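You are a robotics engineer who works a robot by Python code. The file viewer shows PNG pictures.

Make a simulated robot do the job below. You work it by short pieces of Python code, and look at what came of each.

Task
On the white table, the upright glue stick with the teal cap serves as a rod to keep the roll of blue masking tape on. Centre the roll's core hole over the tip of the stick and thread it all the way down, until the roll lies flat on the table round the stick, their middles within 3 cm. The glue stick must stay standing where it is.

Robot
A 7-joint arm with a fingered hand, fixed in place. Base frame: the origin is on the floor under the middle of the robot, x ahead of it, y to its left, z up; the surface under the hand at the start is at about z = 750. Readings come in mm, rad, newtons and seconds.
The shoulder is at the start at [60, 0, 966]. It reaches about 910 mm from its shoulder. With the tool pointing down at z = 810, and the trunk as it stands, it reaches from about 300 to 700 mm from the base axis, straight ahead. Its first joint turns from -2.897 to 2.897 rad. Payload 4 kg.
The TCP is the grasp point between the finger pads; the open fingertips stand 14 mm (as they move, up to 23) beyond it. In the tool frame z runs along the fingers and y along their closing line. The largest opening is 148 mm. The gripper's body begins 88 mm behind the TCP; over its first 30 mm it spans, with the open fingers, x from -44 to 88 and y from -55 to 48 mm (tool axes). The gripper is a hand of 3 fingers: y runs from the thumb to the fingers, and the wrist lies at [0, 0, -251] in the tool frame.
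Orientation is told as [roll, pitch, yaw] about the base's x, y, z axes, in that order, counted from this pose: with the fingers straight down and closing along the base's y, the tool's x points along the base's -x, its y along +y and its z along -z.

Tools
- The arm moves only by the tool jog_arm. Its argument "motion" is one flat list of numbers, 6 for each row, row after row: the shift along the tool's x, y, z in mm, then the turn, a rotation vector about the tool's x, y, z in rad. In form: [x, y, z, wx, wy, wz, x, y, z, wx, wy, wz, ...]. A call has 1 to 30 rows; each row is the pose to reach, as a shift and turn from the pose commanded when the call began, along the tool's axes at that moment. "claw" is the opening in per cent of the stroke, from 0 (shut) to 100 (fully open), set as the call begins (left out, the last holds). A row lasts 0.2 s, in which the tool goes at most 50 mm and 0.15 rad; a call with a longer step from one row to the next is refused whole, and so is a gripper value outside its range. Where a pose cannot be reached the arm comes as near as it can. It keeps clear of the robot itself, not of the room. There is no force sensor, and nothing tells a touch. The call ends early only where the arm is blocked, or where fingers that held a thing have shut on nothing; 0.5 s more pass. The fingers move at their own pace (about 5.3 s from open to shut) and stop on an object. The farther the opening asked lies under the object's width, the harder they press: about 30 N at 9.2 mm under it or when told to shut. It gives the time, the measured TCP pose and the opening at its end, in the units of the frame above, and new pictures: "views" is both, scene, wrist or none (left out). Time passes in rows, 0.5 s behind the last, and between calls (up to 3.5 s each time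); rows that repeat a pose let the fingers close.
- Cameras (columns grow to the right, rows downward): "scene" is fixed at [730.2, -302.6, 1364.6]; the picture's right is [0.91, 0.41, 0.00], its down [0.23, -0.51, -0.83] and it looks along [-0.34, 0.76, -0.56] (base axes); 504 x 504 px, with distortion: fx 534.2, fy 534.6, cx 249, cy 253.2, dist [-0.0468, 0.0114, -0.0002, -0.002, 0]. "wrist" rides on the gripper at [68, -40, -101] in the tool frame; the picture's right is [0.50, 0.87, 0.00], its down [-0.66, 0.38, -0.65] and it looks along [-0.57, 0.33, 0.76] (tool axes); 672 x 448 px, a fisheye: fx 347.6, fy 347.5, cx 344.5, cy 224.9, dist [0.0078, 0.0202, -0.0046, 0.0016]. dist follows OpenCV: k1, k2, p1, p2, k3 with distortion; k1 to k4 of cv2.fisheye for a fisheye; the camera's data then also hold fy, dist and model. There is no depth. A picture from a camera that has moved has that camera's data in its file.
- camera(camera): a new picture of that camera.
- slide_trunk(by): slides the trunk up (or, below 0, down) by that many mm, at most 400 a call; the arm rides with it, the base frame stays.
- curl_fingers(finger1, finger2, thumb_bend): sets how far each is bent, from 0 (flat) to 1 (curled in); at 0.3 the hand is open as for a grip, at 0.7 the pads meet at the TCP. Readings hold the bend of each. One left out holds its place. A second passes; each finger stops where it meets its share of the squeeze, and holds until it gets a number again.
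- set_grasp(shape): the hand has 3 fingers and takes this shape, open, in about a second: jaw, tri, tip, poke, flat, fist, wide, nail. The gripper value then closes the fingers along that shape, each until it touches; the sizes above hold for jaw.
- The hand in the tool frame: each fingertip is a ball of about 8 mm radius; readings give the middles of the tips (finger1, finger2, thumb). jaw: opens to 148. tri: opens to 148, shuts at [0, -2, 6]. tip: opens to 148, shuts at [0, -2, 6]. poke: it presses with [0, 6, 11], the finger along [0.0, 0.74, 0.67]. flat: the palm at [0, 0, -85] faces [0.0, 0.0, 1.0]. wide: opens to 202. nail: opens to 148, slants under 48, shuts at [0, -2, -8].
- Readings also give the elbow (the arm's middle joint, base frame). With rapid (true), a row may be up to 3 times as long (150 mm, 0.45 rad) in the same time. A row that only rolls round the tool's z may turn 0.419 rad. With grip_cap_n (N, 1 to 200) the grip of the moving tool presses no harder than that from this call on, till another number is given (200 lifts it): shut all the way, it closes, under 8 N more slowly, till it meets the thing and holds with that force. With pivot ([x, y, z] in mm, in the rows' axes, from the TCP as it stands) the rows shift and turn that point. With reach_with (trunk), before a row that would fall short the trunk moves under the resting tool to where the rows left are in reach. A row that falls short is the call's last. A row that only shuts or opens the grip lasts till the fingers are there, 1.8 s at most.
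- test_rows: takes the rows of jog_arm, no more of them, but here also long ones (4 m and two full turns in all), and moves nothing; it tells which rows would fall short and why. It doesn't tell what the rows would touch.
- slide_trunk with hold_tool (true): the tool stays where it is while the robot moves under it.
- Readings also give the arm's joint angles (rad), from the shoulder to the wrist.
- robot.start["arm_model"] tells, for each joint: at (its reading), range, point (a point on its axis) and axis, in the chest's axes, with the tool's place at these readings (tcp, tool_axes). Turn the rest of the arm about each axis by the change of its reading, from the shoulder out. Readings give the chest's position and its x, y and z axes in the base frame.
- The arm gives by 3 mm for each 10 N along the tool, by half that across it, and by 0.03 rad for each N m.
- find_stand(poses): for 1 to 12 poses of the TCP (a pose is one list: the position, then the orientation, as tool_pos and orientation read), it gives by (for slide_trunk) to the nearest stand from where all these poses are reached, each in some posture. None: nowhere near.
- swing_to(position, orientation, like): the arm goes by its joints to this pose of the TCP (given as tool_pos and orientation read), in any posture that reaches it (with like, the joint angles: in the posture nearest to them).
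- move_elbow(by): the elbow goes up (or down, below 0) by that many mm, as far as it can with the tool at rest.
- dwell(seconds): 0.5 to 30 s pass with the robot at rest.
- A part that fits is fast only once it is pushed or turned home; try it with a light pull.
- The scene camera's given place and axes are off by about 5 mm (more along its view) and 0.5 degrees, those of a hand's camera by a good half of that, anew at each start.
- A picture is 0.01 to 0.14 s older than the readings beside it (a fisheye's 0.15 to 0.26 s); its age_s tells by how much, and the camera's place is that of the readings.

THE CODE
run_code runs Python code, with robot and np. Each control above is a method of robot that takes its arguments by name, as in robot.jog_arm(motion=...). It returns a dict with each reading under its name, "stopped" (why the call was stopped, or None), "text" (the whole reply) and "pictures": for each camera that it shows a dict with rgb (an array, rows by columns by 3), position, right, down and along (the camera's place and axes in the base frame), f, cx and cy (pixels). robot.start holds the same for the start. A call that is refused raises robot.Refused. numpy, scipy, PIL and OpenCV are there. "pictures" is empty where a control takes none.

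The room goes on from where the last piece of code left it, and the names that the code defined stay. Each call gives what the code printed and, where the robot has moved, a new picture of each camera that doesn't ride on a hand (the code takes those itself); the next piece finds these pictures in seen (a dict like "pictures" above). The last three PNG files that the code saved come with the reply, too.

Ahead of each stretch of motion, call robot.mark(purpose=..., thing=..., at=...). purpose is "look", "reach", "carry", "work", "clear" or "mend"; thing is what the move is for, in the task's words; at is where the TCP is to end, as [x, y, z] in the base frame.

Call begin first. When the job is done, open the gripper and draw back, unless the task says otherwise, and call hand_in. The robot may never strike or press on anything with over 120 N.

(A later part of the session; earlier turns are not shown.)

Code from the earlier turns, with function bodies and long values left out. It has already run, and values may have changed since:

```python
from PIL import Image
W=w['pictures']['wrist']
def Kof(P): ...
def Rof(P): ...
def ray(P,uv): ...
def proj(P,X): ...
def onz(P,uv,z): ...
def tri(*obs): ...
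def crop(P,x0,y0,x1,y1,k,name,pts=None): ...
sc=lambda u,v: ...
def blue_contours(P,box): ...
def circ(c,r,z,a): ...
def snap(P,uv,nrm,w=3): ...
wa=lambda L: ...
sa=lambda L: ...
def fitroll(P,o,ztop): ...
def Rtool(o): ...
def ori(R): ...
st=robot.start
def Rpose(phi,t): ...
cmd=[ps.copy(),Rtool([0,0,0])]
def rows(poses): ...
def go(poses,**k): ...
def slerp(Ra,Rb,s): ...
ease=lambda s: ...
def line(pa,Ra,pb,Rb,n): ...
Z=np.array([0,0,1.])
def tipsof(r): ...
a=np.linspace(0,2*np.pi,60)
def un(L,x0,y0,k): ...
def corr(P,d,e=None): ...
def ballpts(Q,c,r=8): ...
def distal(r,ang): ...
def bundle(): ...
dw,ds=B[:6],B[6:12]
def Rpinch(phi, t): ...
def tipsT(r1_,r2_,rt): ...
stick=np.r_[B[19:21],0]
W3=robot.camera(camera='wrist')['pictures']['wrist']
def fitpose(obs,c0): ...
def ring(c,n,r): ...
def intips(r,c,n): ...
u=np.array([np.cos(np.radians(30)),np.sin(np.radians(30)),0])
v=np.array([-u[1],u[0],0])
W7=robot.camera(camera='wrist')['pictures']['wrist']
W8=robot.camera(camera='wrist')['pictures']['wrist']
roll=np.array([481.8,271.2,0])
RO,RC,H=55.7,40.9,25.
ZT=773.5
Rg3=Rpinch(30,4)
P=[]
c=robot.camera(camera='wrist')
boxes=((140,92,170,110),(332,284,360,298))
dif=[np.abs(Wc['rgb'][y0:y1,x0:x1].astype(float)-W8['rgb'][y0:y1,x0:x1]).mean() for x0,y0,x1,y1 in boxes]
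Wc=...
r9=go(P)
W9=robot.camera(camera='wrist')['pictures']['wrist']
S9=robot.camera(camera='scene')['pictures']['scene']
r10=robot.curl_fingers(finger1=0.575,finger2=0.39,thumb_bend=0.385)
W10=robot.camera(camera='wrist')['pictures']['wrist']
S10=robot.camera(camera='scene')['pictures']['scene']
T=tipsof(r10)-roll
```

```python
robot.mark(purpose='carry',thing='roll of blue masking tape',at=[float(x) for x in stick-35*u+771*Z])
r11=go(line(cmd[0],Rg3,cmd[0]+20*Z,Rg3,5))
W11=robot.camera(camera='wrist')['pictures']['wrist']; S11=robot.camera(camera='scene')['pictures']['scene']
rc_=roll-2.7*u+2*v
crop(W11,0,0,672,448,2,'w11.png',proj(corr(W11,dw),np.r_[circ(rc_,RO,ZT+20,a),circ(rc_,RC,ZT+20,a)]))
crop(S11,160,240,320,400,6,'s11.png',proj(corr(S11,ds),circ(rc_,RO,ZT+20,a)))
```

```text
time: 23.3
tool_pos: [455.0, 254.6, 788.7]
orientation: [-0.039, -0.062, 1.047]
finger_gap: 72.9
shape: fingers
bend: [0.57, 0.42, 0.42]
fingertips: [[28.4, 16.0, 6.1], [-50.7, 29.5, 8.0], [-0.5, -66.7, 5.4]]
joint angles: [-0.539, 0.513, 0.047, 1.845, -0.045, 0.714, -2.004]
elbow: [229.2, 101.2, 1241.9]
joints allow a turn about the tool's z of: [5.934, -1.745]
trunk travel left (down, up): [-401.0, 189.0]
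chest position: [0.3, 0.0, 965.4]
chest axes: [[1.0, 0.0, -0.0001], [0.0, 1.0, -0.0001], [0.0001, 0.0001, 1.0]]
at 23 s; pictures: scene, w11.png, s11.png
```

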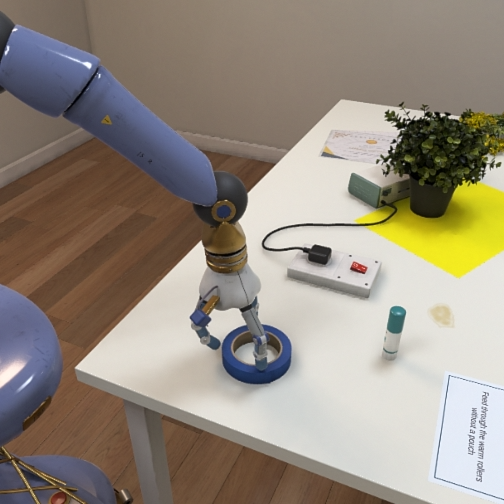

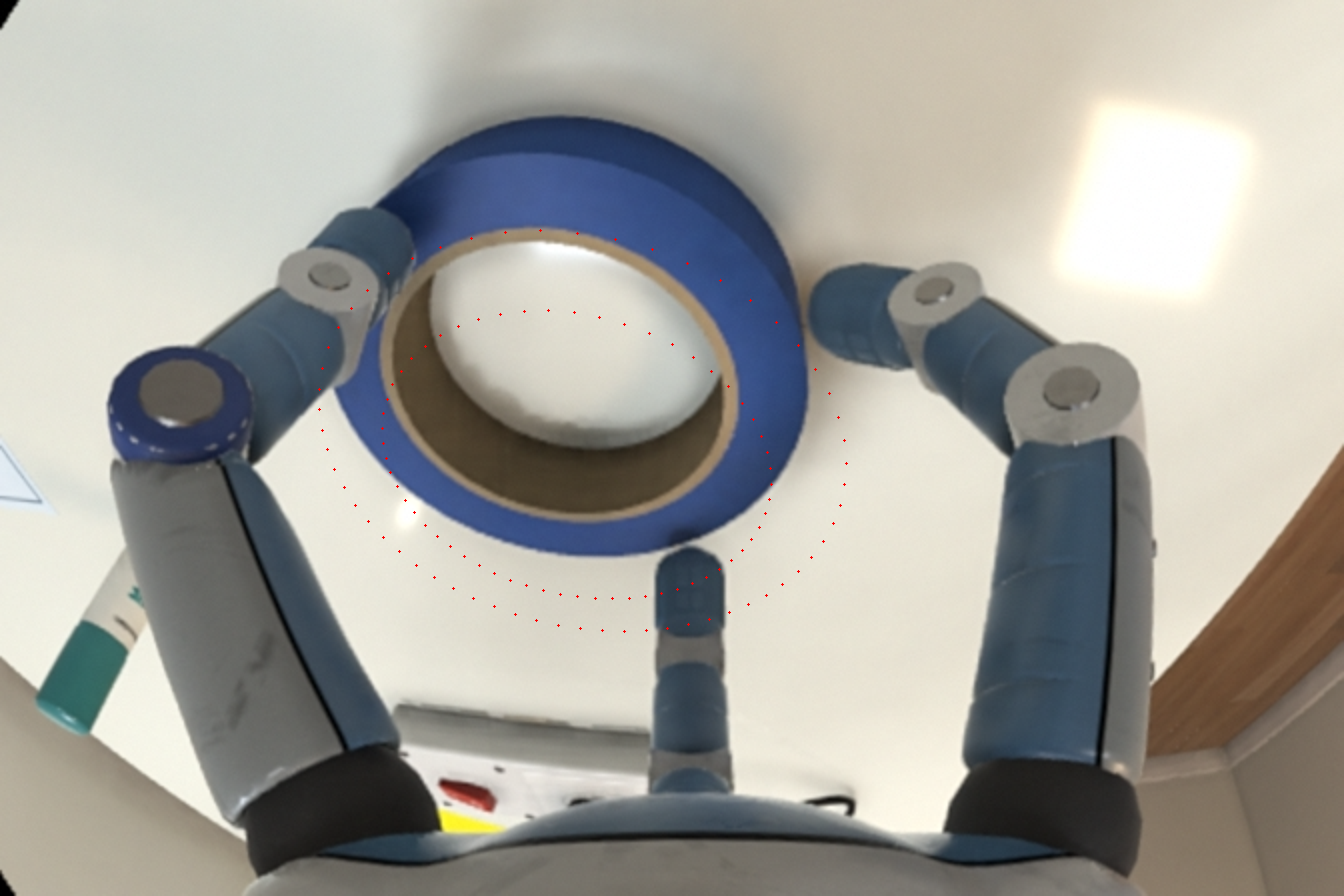

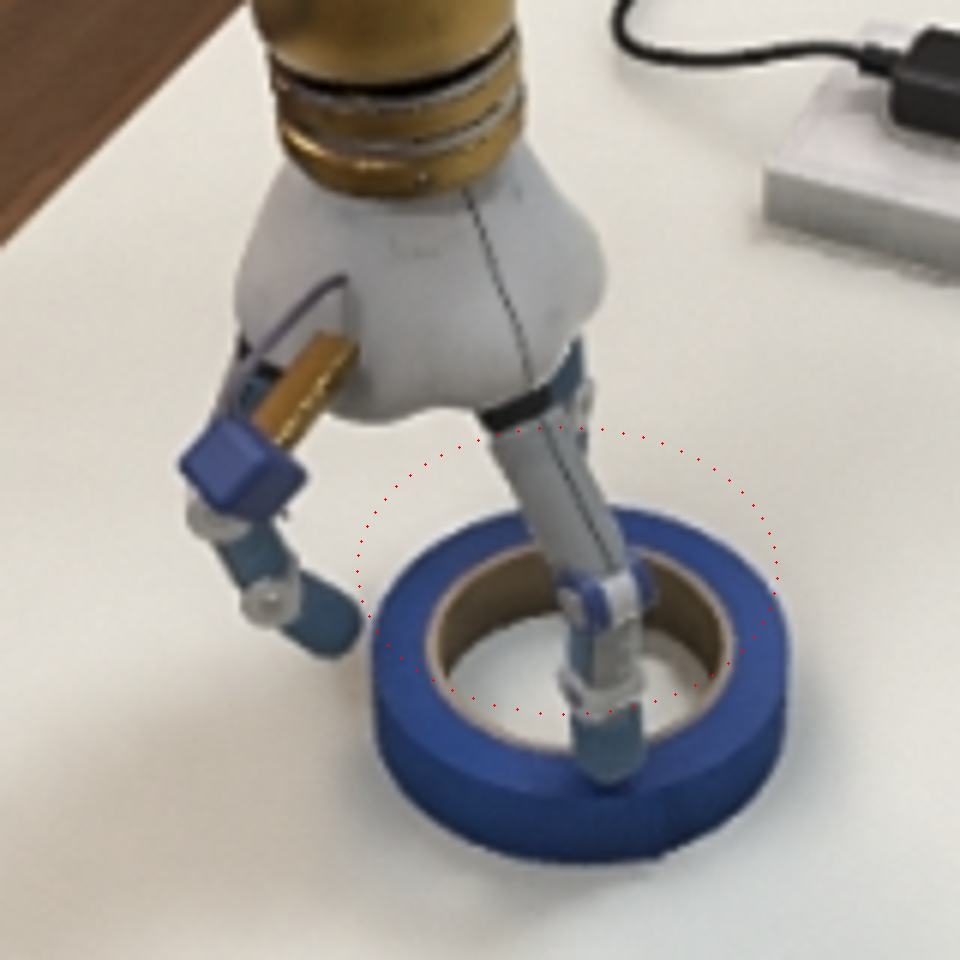

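```python
def toolcam(P,r):
    Q=dict(corr(P,dw)); Rt=Rtool(r['orientation']); Q['position']=Rt.T@(Q['position']-np.array(r['tool_pos']))
    for k in ('right','down','along'): Q[k]=Rt.T@Q[k]
    return Q
QT=toolcam(W,st); print(QT['position'])
def joint(uv,which,off):
    e,n=(np.array([0,-1.,0]),np.array([1.,0,0])) if which=='t' else (np.array([.866,.5,0]),np.array([.5,-.866,0]))
    d=ray(QT,un([uv],0,0,2))[0]; X=QT['position']+d*(off-QT['position']@n)/(d@n); return np.array([X@e,X[2]])
for nm,wh,k,dj,tip in [('start','t',(245,386),(275,240),(82.3,6.1)),('r1','t',(311,389),(490,327),(32.2,5.8)),('r7','t',(388,402),(562,356),(18,5.9)),('r8','t',(247,385),(354,264),(74.6,7.7)),('r9','t',(226,385),(284,245),(82.4,4.4)),('r10','t',(204,388),(336,270),(72.5,6.2)),('r11','t',(181,391),(329,275),(66.7,5.4)),
   ('start','f',(1144,388),(1105,241),(82,6)),('r1','f',(1056,393),(920,301),(31.5,5.7)),('r9','f',(1091,388),(959,287),(38.9,5.6)),('r4','f',(1021,398),(894,303),(28.6,9.5)),('r5','f',(995,405),(879,310),(27.4,11.2)),('r6','f',(981,410),(861,321),(21.7,10.3)),('r10','f',(1063,391),(927,295),(32.6,6.1)),('r11','f',(1071,387),(934,290),(32.6,6.1))]:
    A=joint(k,wh,11);Bj=joint(dj,wh,9.5); d=Bj-A; d2=np.array(tip)-Bj
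    print(nm,wh,A,Bj,'mid len %.1f ang %.0f'%(np.hypot(*d),np.degrees(np.arctan2(*d))),'dist len %.1f ang %.0f'%(np.hypot(*d2),np.degrees(np.arctan2(*d2))))
oW={'tc':un([(530,227),(440,254),(380,350),(630,246),(705,315),(739,400),(600,522),(500,503),(420,445),(700,485)],0,0,2),'to':un([(530,152),(600,556),(480,531),(390,465),(660,182),(770,485)],0,0,2),'bo':un([(560,115),(660,135),(750,198)],0,0,2),'bi':un([(430,305),(600,449),(700,410),(480,402)],0,0,2)}
oS={'tc':un([(680,567),(735,645),(690,722),(480,722),(426,645),(480,570)],160,240,6),'to':un([(690,529),(765,585),(791,655),(580,795),(372,650),(450,538)],160,240,6),'bo':un([(590,864),(470,834),(720,828)],160,240,6)}
for z in (772,774,776): print(z,fitroll(corr(W11,dw),oW,z),fitroll(corr(S11,ds),oS,z))
im=np.hstack([np.array(Image.fromarray(P['rgb'][70:250,40:240]).resize((500,450),Image.BICUBIC)) for P in (W9,W10,W11)])
im2=np.hstack([np.array(Image.fromarray(P['rgb'][305:395,195:295]).resize((500,450),Image.BICUBIC)) for P in (S9,S10,S11)])
Image.fromarray(np.vstack([im,im2])).save('cmp.png')
```

```text
[  69.86  -40.94 -104.7 ]
start t [ 64.98 -48.49] [ 77.28 -17.36] mid len 33.5 ang 22 dist len 24.0 ang 12
r1 t [ 57.99 -44.58] [ 41.02 -15.47] mid len 33.7 ang -30 dist len 23.0 ang -23
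r7 t [ 48.92 -41.34] [ 28.91 -14.63] mid len 33.4 ang -37 dist len 23.3 ang -28
r8 t [ 64.85 -48.22] [ 64.52 -14.78] mid len 33.4 ang -1 dist len 24.6 ang 24
r9 t [ 66.97 -49.57] [ 75.52 -17.61] mid len 33.1 ang 15 dist len 23.1 ang 17
r10 t [ 68.92 -51.38] [ 66.12 -18.14] mid len 33.4 ang -5 dist len 25.2 ang 15
r11 t [ 70.95 -53.21] [ 66.43 -20.02] mid len 33.5 ang -8 dist len 25.4 ang 1
start f [ 65.38 -48.72] [ 76.95 -16.56] mid len 34.2 ang 20 dist len 23.1 ang 13
r1 f [ 55.89 -43.69] [ 46.48 -11.41] mid len 33.6 ang -16 dist len 22.7 ang -41
r9 f [ 59.93 -45.26] [ 53.02 -12.23] mid len 33.7 ang -12 dist len 22.7 ang -38
r4 f [ 51.8  -42.09] [42.62 -8.88] mid len 34.5 ang -15 dist len 23.1 ang -37
r5 f [ 48.52 -41.42] [39.93 -8.96] mid len 33.6 ang -15 dist len 23.7 ang -32
r6 f [ 46.68 -41.26] [36.54 -9.77] mid len 33.1 ang -18 dist len 25.0 ang -36
r10 f [ 56.77 -43.85] [ 47.94 -10.65] mid len 34.4 ang -15 dist len 22.7 ang -42
r11 f [ 57.9  -43.77] [ 49.33 -10.14] mid len 34.7 ang -14 dist len 23.3 ang -46
772 (array([485.49, 266.64,  56.15,  41.56,  39.62,  26.53]), np.float64(0.5271934721745307)) (array([ 485.56,  265.97,   55.3 ,   40.48, -511.34,   24.41]), np.float64(0.6732830163931732))
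774 (array([484.85, 265.03,  55.2 ,  40.86,  38.95,  26.08]), np.float64(0.5183086666933566)) (array([486.38, 264.06,  55.12,  40.34,  38.  ,  24.33]), np.float64(0.6710488123690157))
776 (array([484.21, 263.41,  54.25,  40.16,  38.28,  25.63]), np.float64(0.5094238612121857)) (array([487.2 , 262.15,  54.94,  40.21,  55.17,  24.24]), np.float64(0.6688146184921978))
at 23 s; pictures: cmp.png
```

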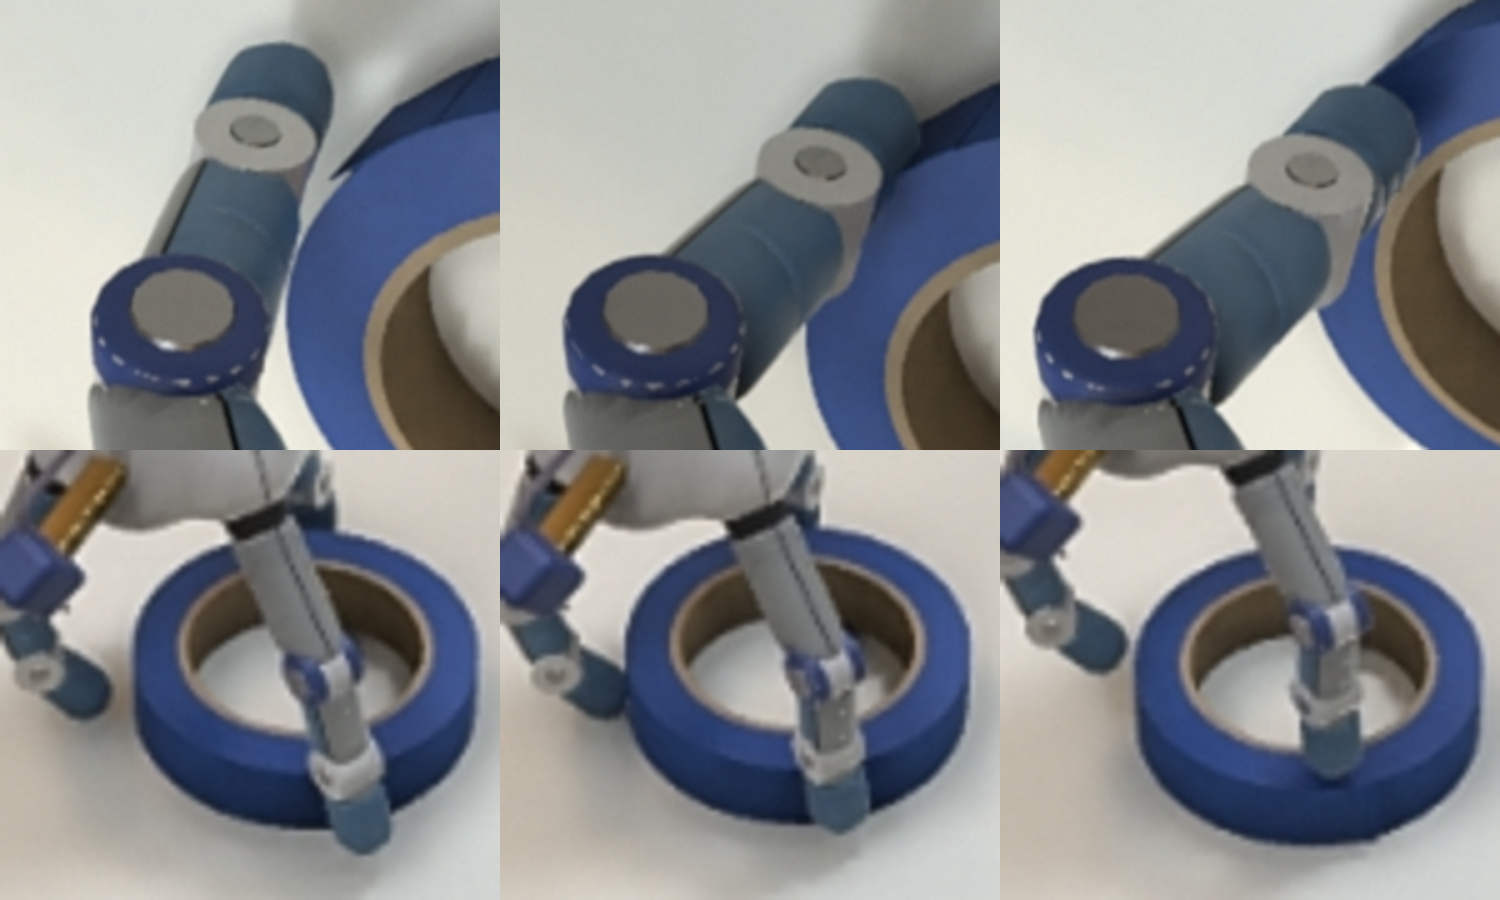

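```python
roll=np.array([485.6,265.0,0]); Rg4=Rpinch(30,2); g=roll-30.5*u+768.6*Z
robot.mark(purpose='mend',thing='roll of blue masking tape',at=[float(x) for x in g])
hh=g.copy(); hh[2]=791
r12=go(line(cmd[0],cmd[1],hh,Rg4,7),claw=100)
T=tipsof(r12)-roll; print(np.c_[T@u,T@v,T[:,2],np.hypot(T[:,0],T[:,1])])
assert np.hypot(T[:,0],T[:,1]).min()>67.5
r12=go(line(cmd[0],cmd[1],g,Rg4,6))
W12=robot.camera(camera='wrist')['pictures']['wrist']; S12=robot.camera(camera='scene')['pictures']['scene']
T=tipsof(r12)-roll; print(np.c_[T@u,T@v,T[:,2],np.hypot(T[:,0],T[:,1])])
crop(W12,0,0,672,448,2,'w12.png',proj(corr(W12,dw),np.r_[circ(roll,RO,ZT,a),circ(roll,RC,ZT,a)]))
crop(S12,160,240,320,400,6,'s12.png',proj(corr(S12,ds),circ(roll,RO,ZT,a)))
```

```text
time: 24.8
tool_pos: [458.7, 248.7, 790.8]
orientation: [-0.02, -0.034, 1.047]
finger_gap: 146.7
shape: jaw
bend: [0.3, 0.3, 0.31]
fingertips: [[71.6, 40.9, 5.9], [-70.6, 40.9, 5.9], [-0.5, -81.8, 6.2]]
joint angles: [-0.518, 0.531, 0.052, 1.803, -0.038, 0.768, -2.028]
elbow: [234.5, 98.7, 1239.8]
joints allow a turn about the tool's z of: [5.934, -1.745]
trunk travel left (down, up): [-401.0, 189.0]
chest position: [0.2, 0.0, 965.4]
chest axes: [[1.0, 0.0, 0.0], [0.0, 1.0, -0.0001], [0.0, 0.0001, 1.0]]
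[[-113.61   -1.    781.65  113.61]
 [   9.48   70.03  786.49   70.67]
 [  10.06  -71.28  786.26   71.99]]
time: 26.3
tool_pos: [460.3, 249.4, 768.4]
orientation: [-0.02, -0.034, 1.047]
finger_gap: 146.7
shape: jaw
bend: [0.3, 0.3, 0.31]
fingertips: [[71.6, 40.9, 5.9], [-70.6, 40.9, 5.9], [-0.5, -81.8, 6.2]]
joint angles: [-0.517, 0.576, 0.052, 1.812, -0.045, 0.716, -2.023]
elbow: [243.4, 107.3, 1227.7]
joints allow a turn about the tool's z of: [5.934, -1.745]
trunk travel left (down, up): [-401.0, 189.0]
chest position: [0.3, 0.1, 965.4]
chest axes: [[1.0, 0.0, -0.0001], [0.0, 1.0, -0.0002], [0.0001, 0.0002, 1.0]]
[[-111.87   -1.2   759.25  111.88]
 [  11.22   69.84  764.09   70.73]
 [  11.8   -71.47  763.86   72.44]]
at 26 s; pictures: scene, w12.png, s12.png
```

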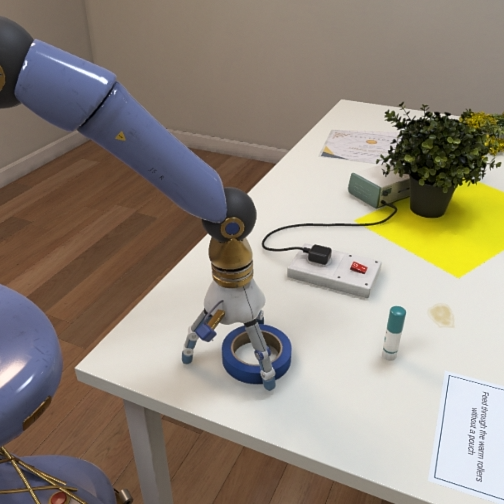

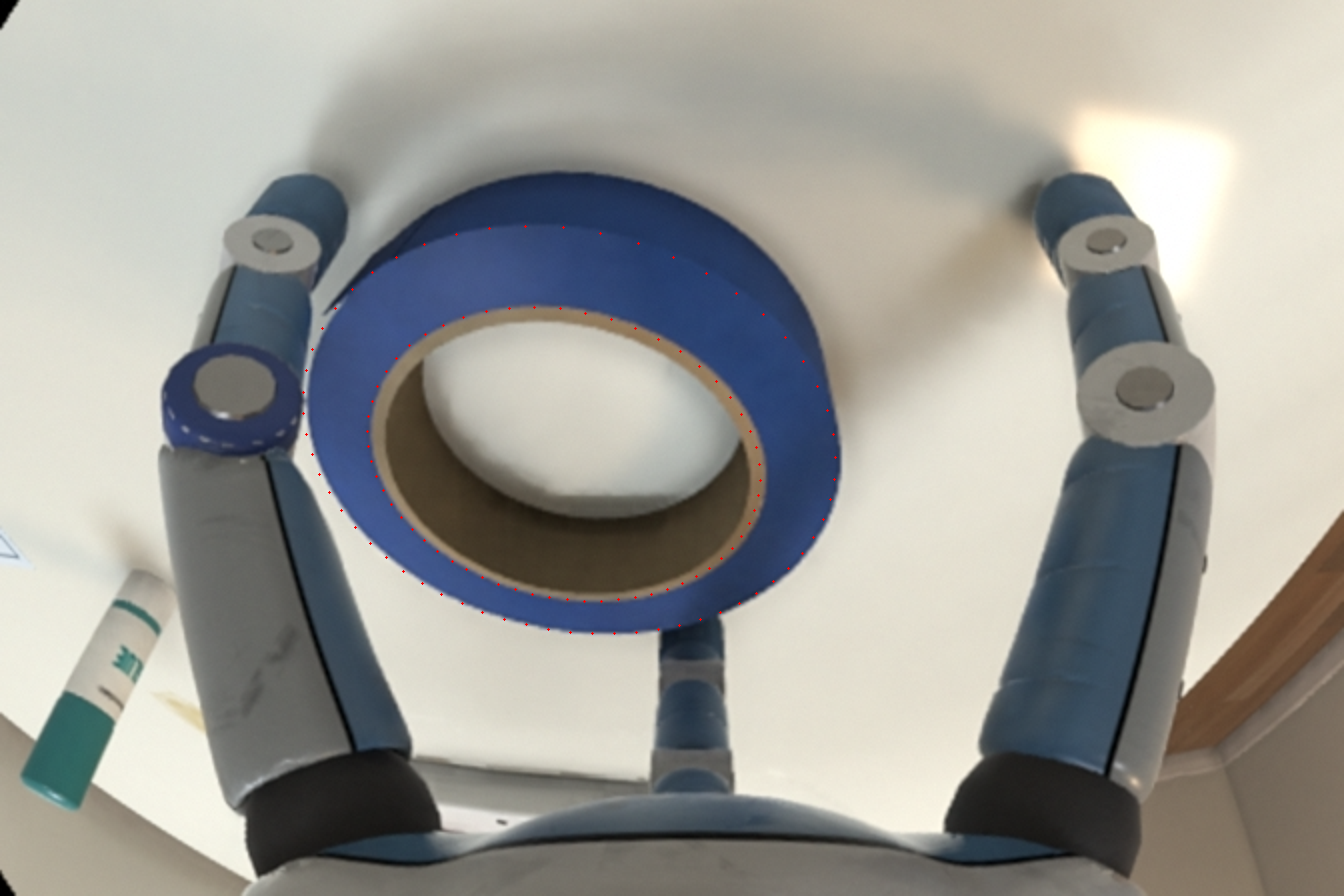

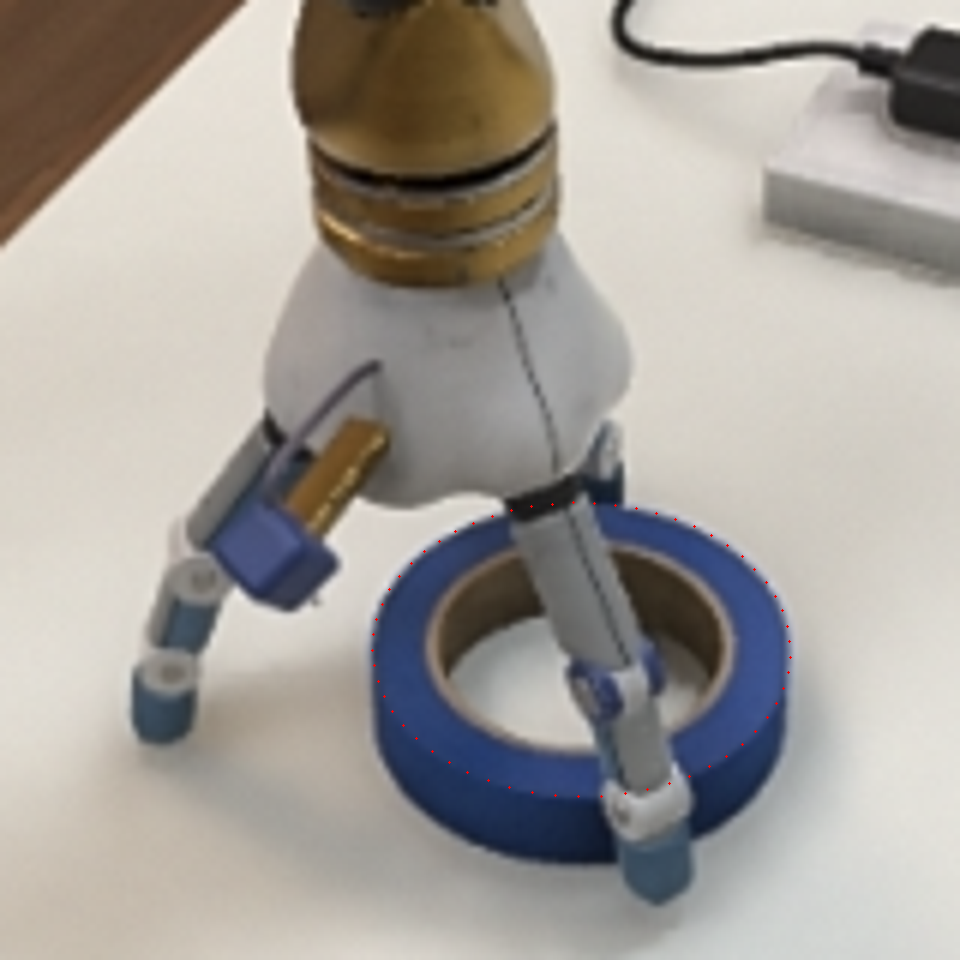

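```python
r13=go([(cmd[0],cmd[1])],claw=0,views='both')
W13=r13['pictures']['wrist']; S13=r13['pictures']['scene']
T=tipsof(r13)-roll; print(np.c_[T@u,T@v,T[:,2],np.hypot(T[:,0],T[:,1])])
crop(W13,0,0,672,448,2,'w13.png',proj(corr(W13,dw),np.r_[circ(roll,RO,ZT,a),circ(roll,RC,ZT,a)]))
crop(S13,160,240,320,400,6,'s13.png',proj(corr(S13,ds),circ(roll,RO,ZT,a)))
```

```text
time: 30.9
tool_pos: [460.2, 249.3, 768.4]
orientation: [-0.016, -0.034, 1.045]
finger_gap: 91.4
shape: jaw
bend: [0.6, 0.37, 0.43]
fingertips: [[22.1, 16.1, 4.8], [-58.4, 37.5, 6.3], [-0.7, -63.7, 4.7]]
joint angles: [-0.515, 0.576, 0.054, 1.813, -0.044, 0.714, -2.025]
elbow: [243.4, 107.3, 1227.7]
joints allow a turn about the tool's z of: [5.934, -1.745]
trunk travel left (down, up): [-401.0, 189.0]
chest position: [0.3, 0.0, 965.4]
chest axes: [[1.0, 0.0, -0.0001], [0.0, 1.0, -0.0001], [0.0001, 0.0001, 1.0]]
[[-56.83   2.08 762.59  56.87]
 [  2.34  60.72 763.49  60.76]
 [  2.63 -55.78 764.75  55.84]]
at 31 s; pictures: scene, w13.png, s13.png
```

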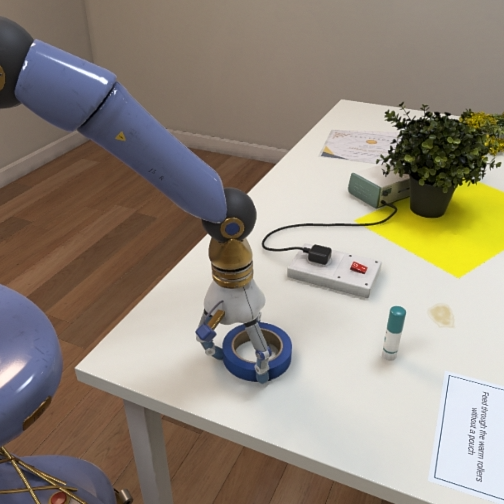

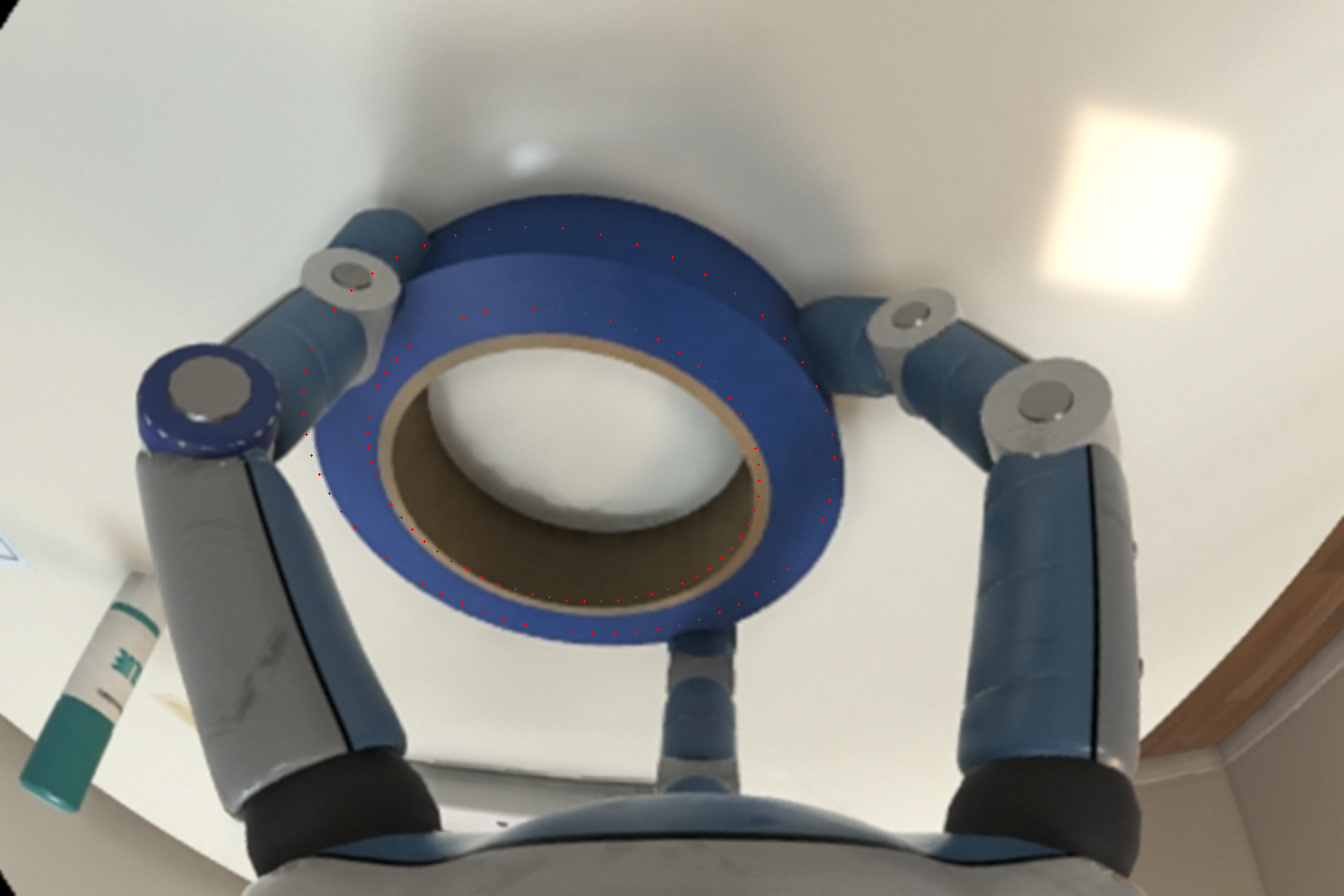

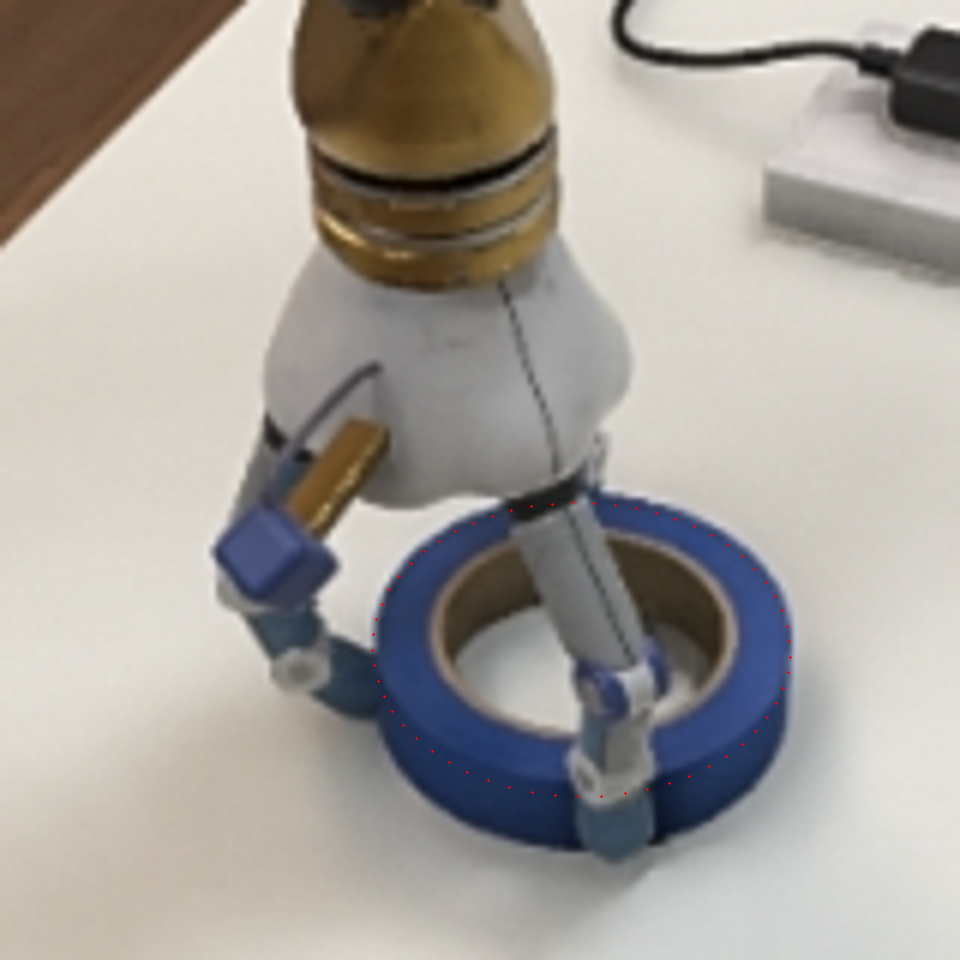

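```python
robot.mark(purpose='carry',thing='roll of blue masking tape',at=[float(x) for x in stick-35*u+771*Z])
r14=go(line(cmd[0],Rg4,cmd[0]+15*Z,Rg4,5))
W14=robot.camera(camera='wrist')['pictures']['wrist']; S14=robot.camera(camera='scene')['pictures']['scene']
rc_=roll+1*u+4*v
crop(W14,0,0,672,448,2,'w14.png',proj(corr(W14,dw),np.r_[circ(rc_,RO,ZT+15,a),circ(rc_,RC,ZT+15,a)]))
crop(S14,160,240,320,400,6,'s14.png',proj(corr(S14,ds),circ(rc_,RO,ZT+15,a)))
```

```text
time: 32.3
tool_pos: [461.0, 249.6, 784.3]
orientation: [-0.018, -0.035, 1.047]
finger_gap: 91.4
shape: jaw
bend: [0.6, 0.37, 0.43]
fingertips: [[22.1, 16.1, 4.8], [-58.4, 37.5, 6.3], [-0.7, -63.7, 4.7]]
joint angles: [-0.511, 0.546, 0.058, 1.805, -0.045, 0.752, -2.025]
elbow: [237.8, 104.9, 1235.1]
joints allow a turn about the tool's z of: [5.934, -1.745]
trunk travel left (down, up): [-401.0, 189.0]
chest position: [0.3, 0.0, 965.4]
chest axes: [[1.0, 0.0, -0.0001], [0.0, 1.0, -0.0001], [0.0001, 0.0001, 1.0]]
at 32 s; pictures: scene, w14.png, s14.png
```

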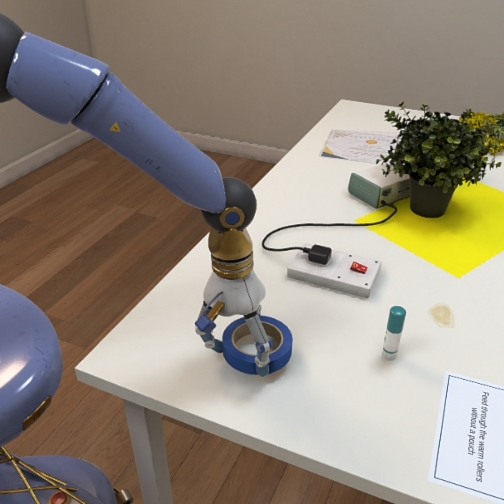

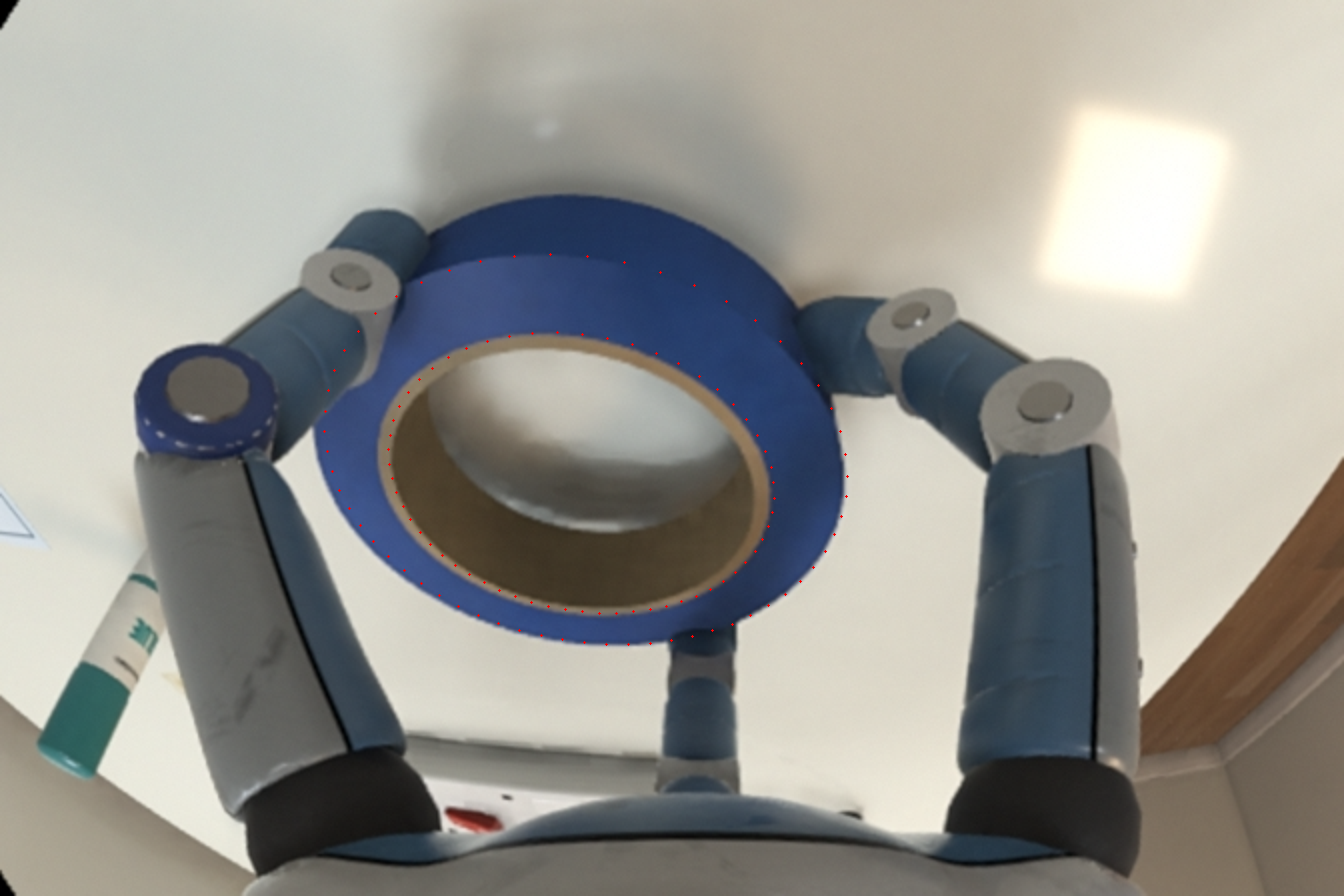

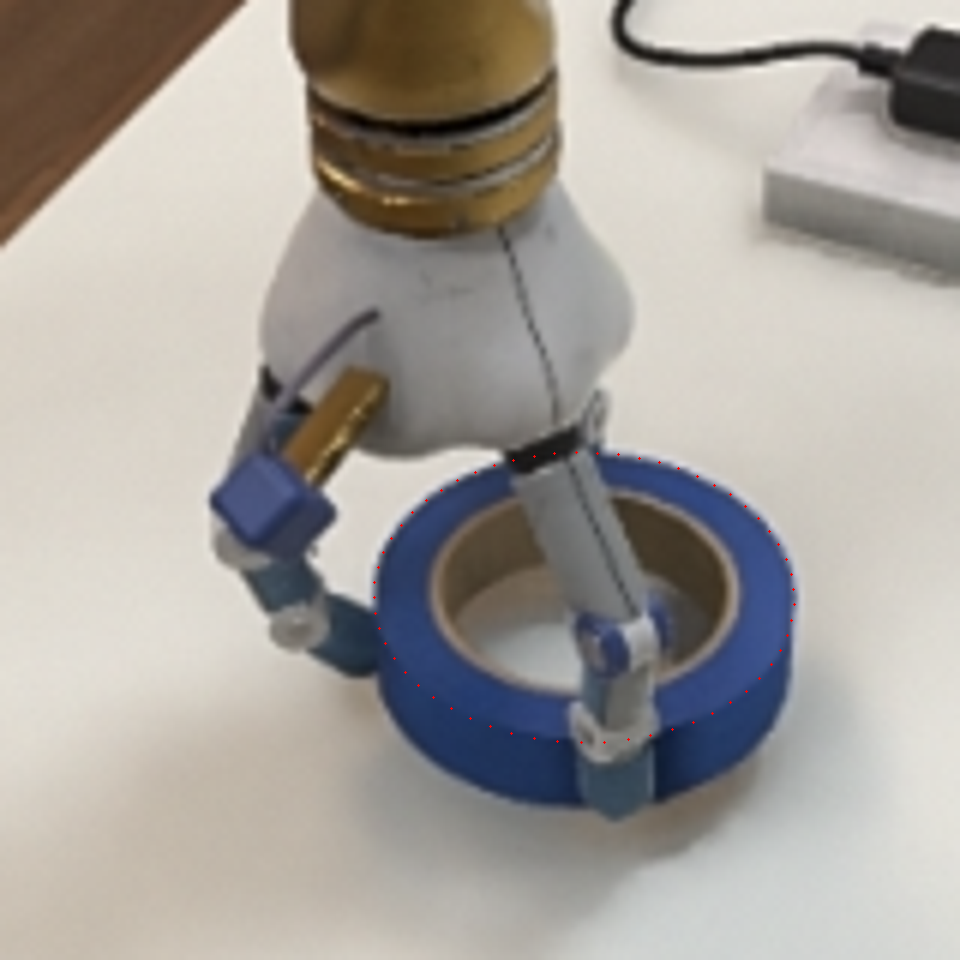

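```python
ims=[]
for P_ in (W3,W7,W12):
    Q=corr(P_,dw); pts=proj(Q,np.r_[circ(stick,12,843,a[::3]),circ(stick,12,749,a[::3])])
    crop(P_,0,210,120,420,4,'t.png',pts); ims.append(np.array(Image.open('t.png')))
import os; os.remove('t.png')
Image.fromarray(np.hstack(ims)).save('stk.png')
r15=robot.slide_trunk(by=95); print(r15['text'])
cmd[0]=cmd[0]+95*Z
W15=robot.camera(camera='wrist')['pictures']['wrist']; crop(W15,0,0,672,448,2,'w15.png')
Rt_=Rpinch(30,7); Rb_=Rpinch(30,5.7)
ptop=stick-35*u-4*v+879*Z; pbot=stick-37*u-4*v+769*Z
print(robot.test_rows(motion=rows([(ptop,Rt_),(pbot,Rb_)]))['text'])
```

```text
time: 34.0
tool_pos: [461.1, 248.4, 878.3]
orientation: [-0.019, -0.034, 1.047]
finger_gap: 91.2
shape: jaw
bend: [0.6, 0.37, 0.43]
fingertips: [[23.1, 16.5, 4.7], [-58.4, 37.5, 6.3], [-0.7, -63.7, 4.7]]
joint angles: [-0.525, 0.55, 0.04, 1.803, -0.031, 0.75, -2.035]
elbow: [237.6, 103.2, 1329.6]
trunk travel left (down, up): [-496.0, 94.0]
chest position: [0.4, -0.2, 1061.9]
chest axes: [[1.0, 0.0, -0.0001], [0.0, 1.0, -0.0001], [0.0001, 0.0001, 1.0]]
every row is in reach
fingertips at the last pose, as now bent (base frame): [[628.0, 327.0, 761.0], [650.0, 409.0, 766.0], [709.0, 307.0, 767.0]]
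at 34 s; pictures: scene, stk.png, w15.png
```

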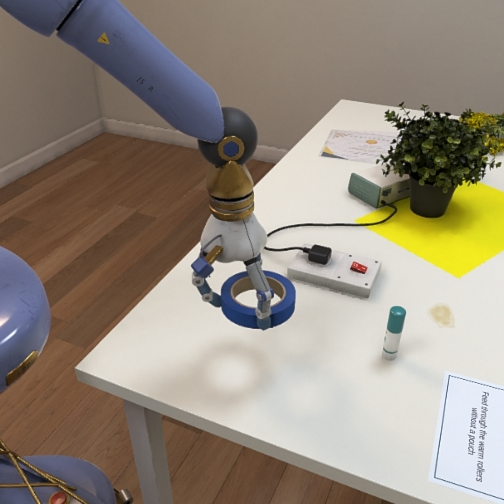

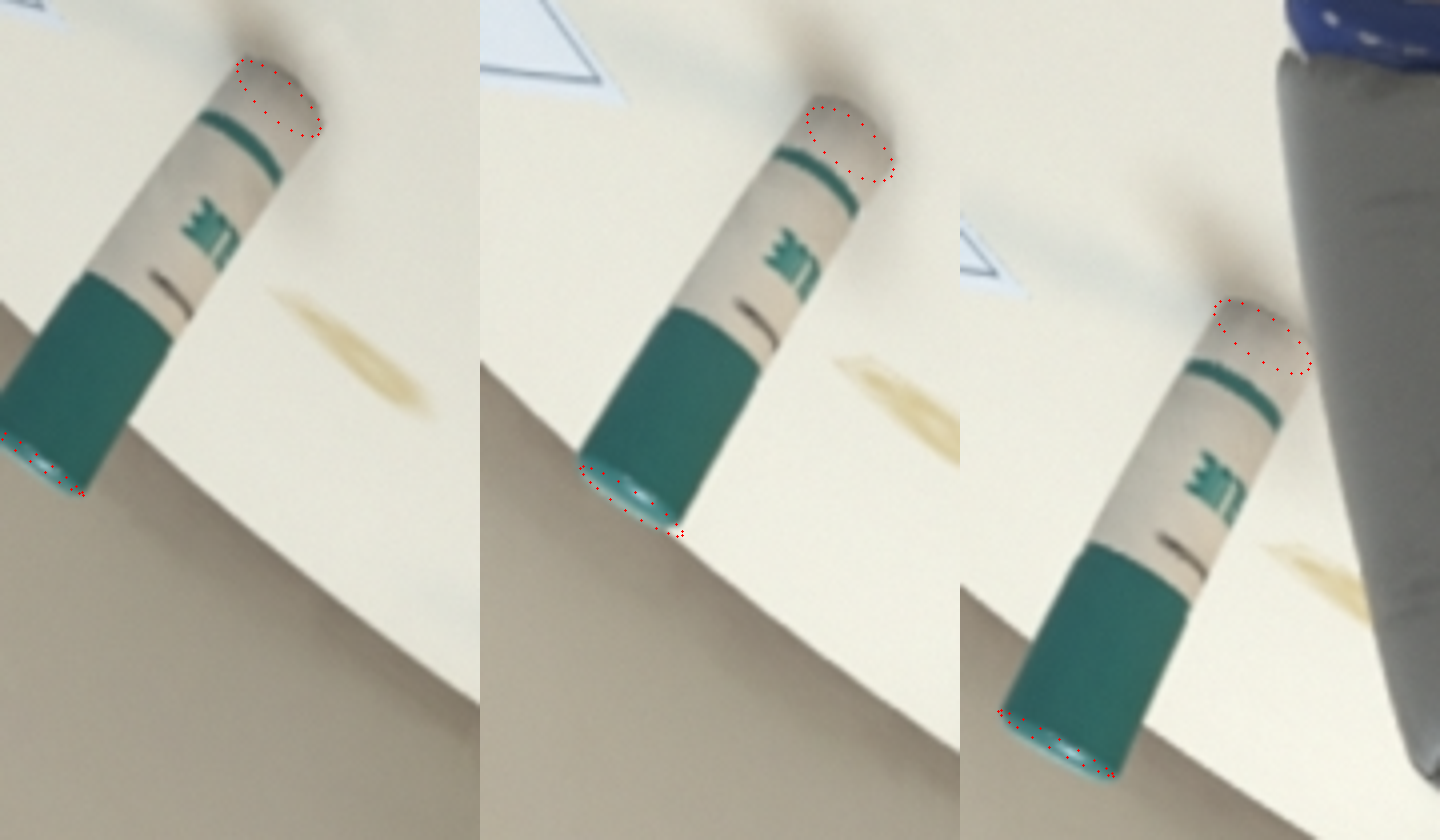

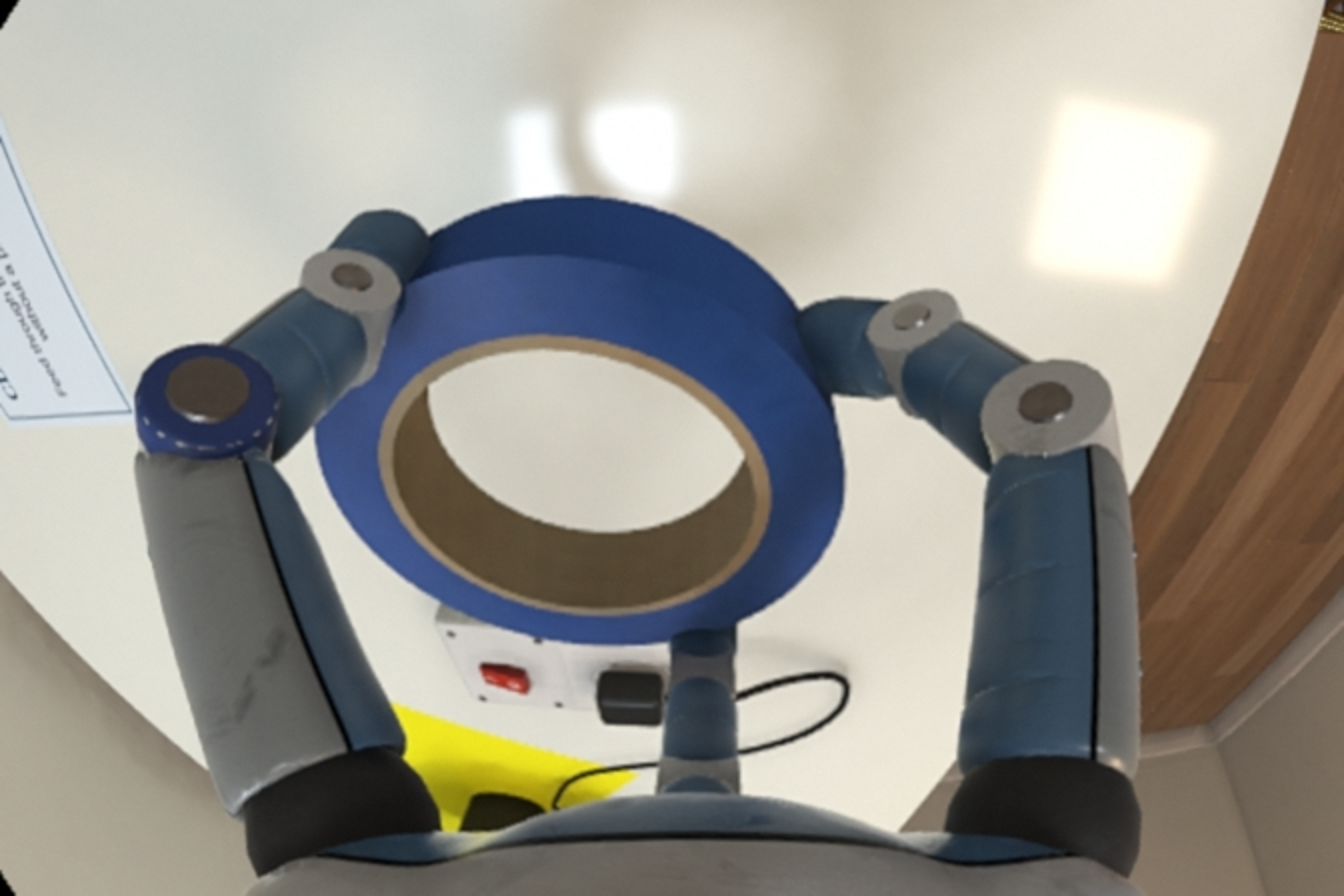

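```python
robot.mark(purpose='carry',thing='roll of blue masking tape',at=[float(x) for x in ptop])
r16=go(line(cmd[0],cmd[1],ptop,Rt_,16))
W16=robot.camera(camera='wrist')['pictures']['wrist']; S16=robot.camera(camera='scene')['pictures']['scene']
cT=Rg4.T@(30.5*u+4.6*v+(ZT-768.6)*Z); nT=Rg4.T@Z
def held(r):
    R=Rtool(r['orientation']); return np.array(r['tool_pos'])+R@cT,R@nT
c,n=held(r16); m=c-12.5*n-stick; print('roll middle from stick (u,v,z)',m@u,m@v,m[2])
pts=np.r_[ring(c,n,RO),ring(c,n,RC),circ(stick,12,843,a[::3]),circ(stick,12,749,a[::3])]
crop(W16,0,0,672,448,2,'w16.png',proj(corr(W16,dw),pts))
crop(S16,310,210,470,380,6,'s16.png',proj(corr(S16,ds),pts))
```

```text
time: 37.7
tool_pos: [655.4, 339.1, 879.2]
orientation: [-0.058, -0.107, 1.052]
finger_gap: 91.0
shape: jaw
bend: [0.59, 0.36, 0.43]
fingertips: [[21.6, 17.9, 5.4], [-58.5, 38.8, 6.3], [-0.5, -63.7, 5.4]]
joint angles: [-0.499, 1.225, 0.068, 0.503, -0.063, 1.29, -2.086]
elbow: [345.7, 160.9, 1140.4]
joints allow a turn about the tool's z of: [5.236, -0.873]
trunk travel left (down, up): [-496.0, 94.0]
chest position: [0.5, -0.1, 1061.9]
chest axes: [[1.0, 0.0, -0.0002], [0.0, 1.0, -0.0003], [0.0002, 0.0003, 1.0]]
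roll middle from stick (u,v,z) -3.1168421817227263 -1.3212836209373013 874.28562849484
at 38 s; pictures: scene, w16.png, s16.png
```

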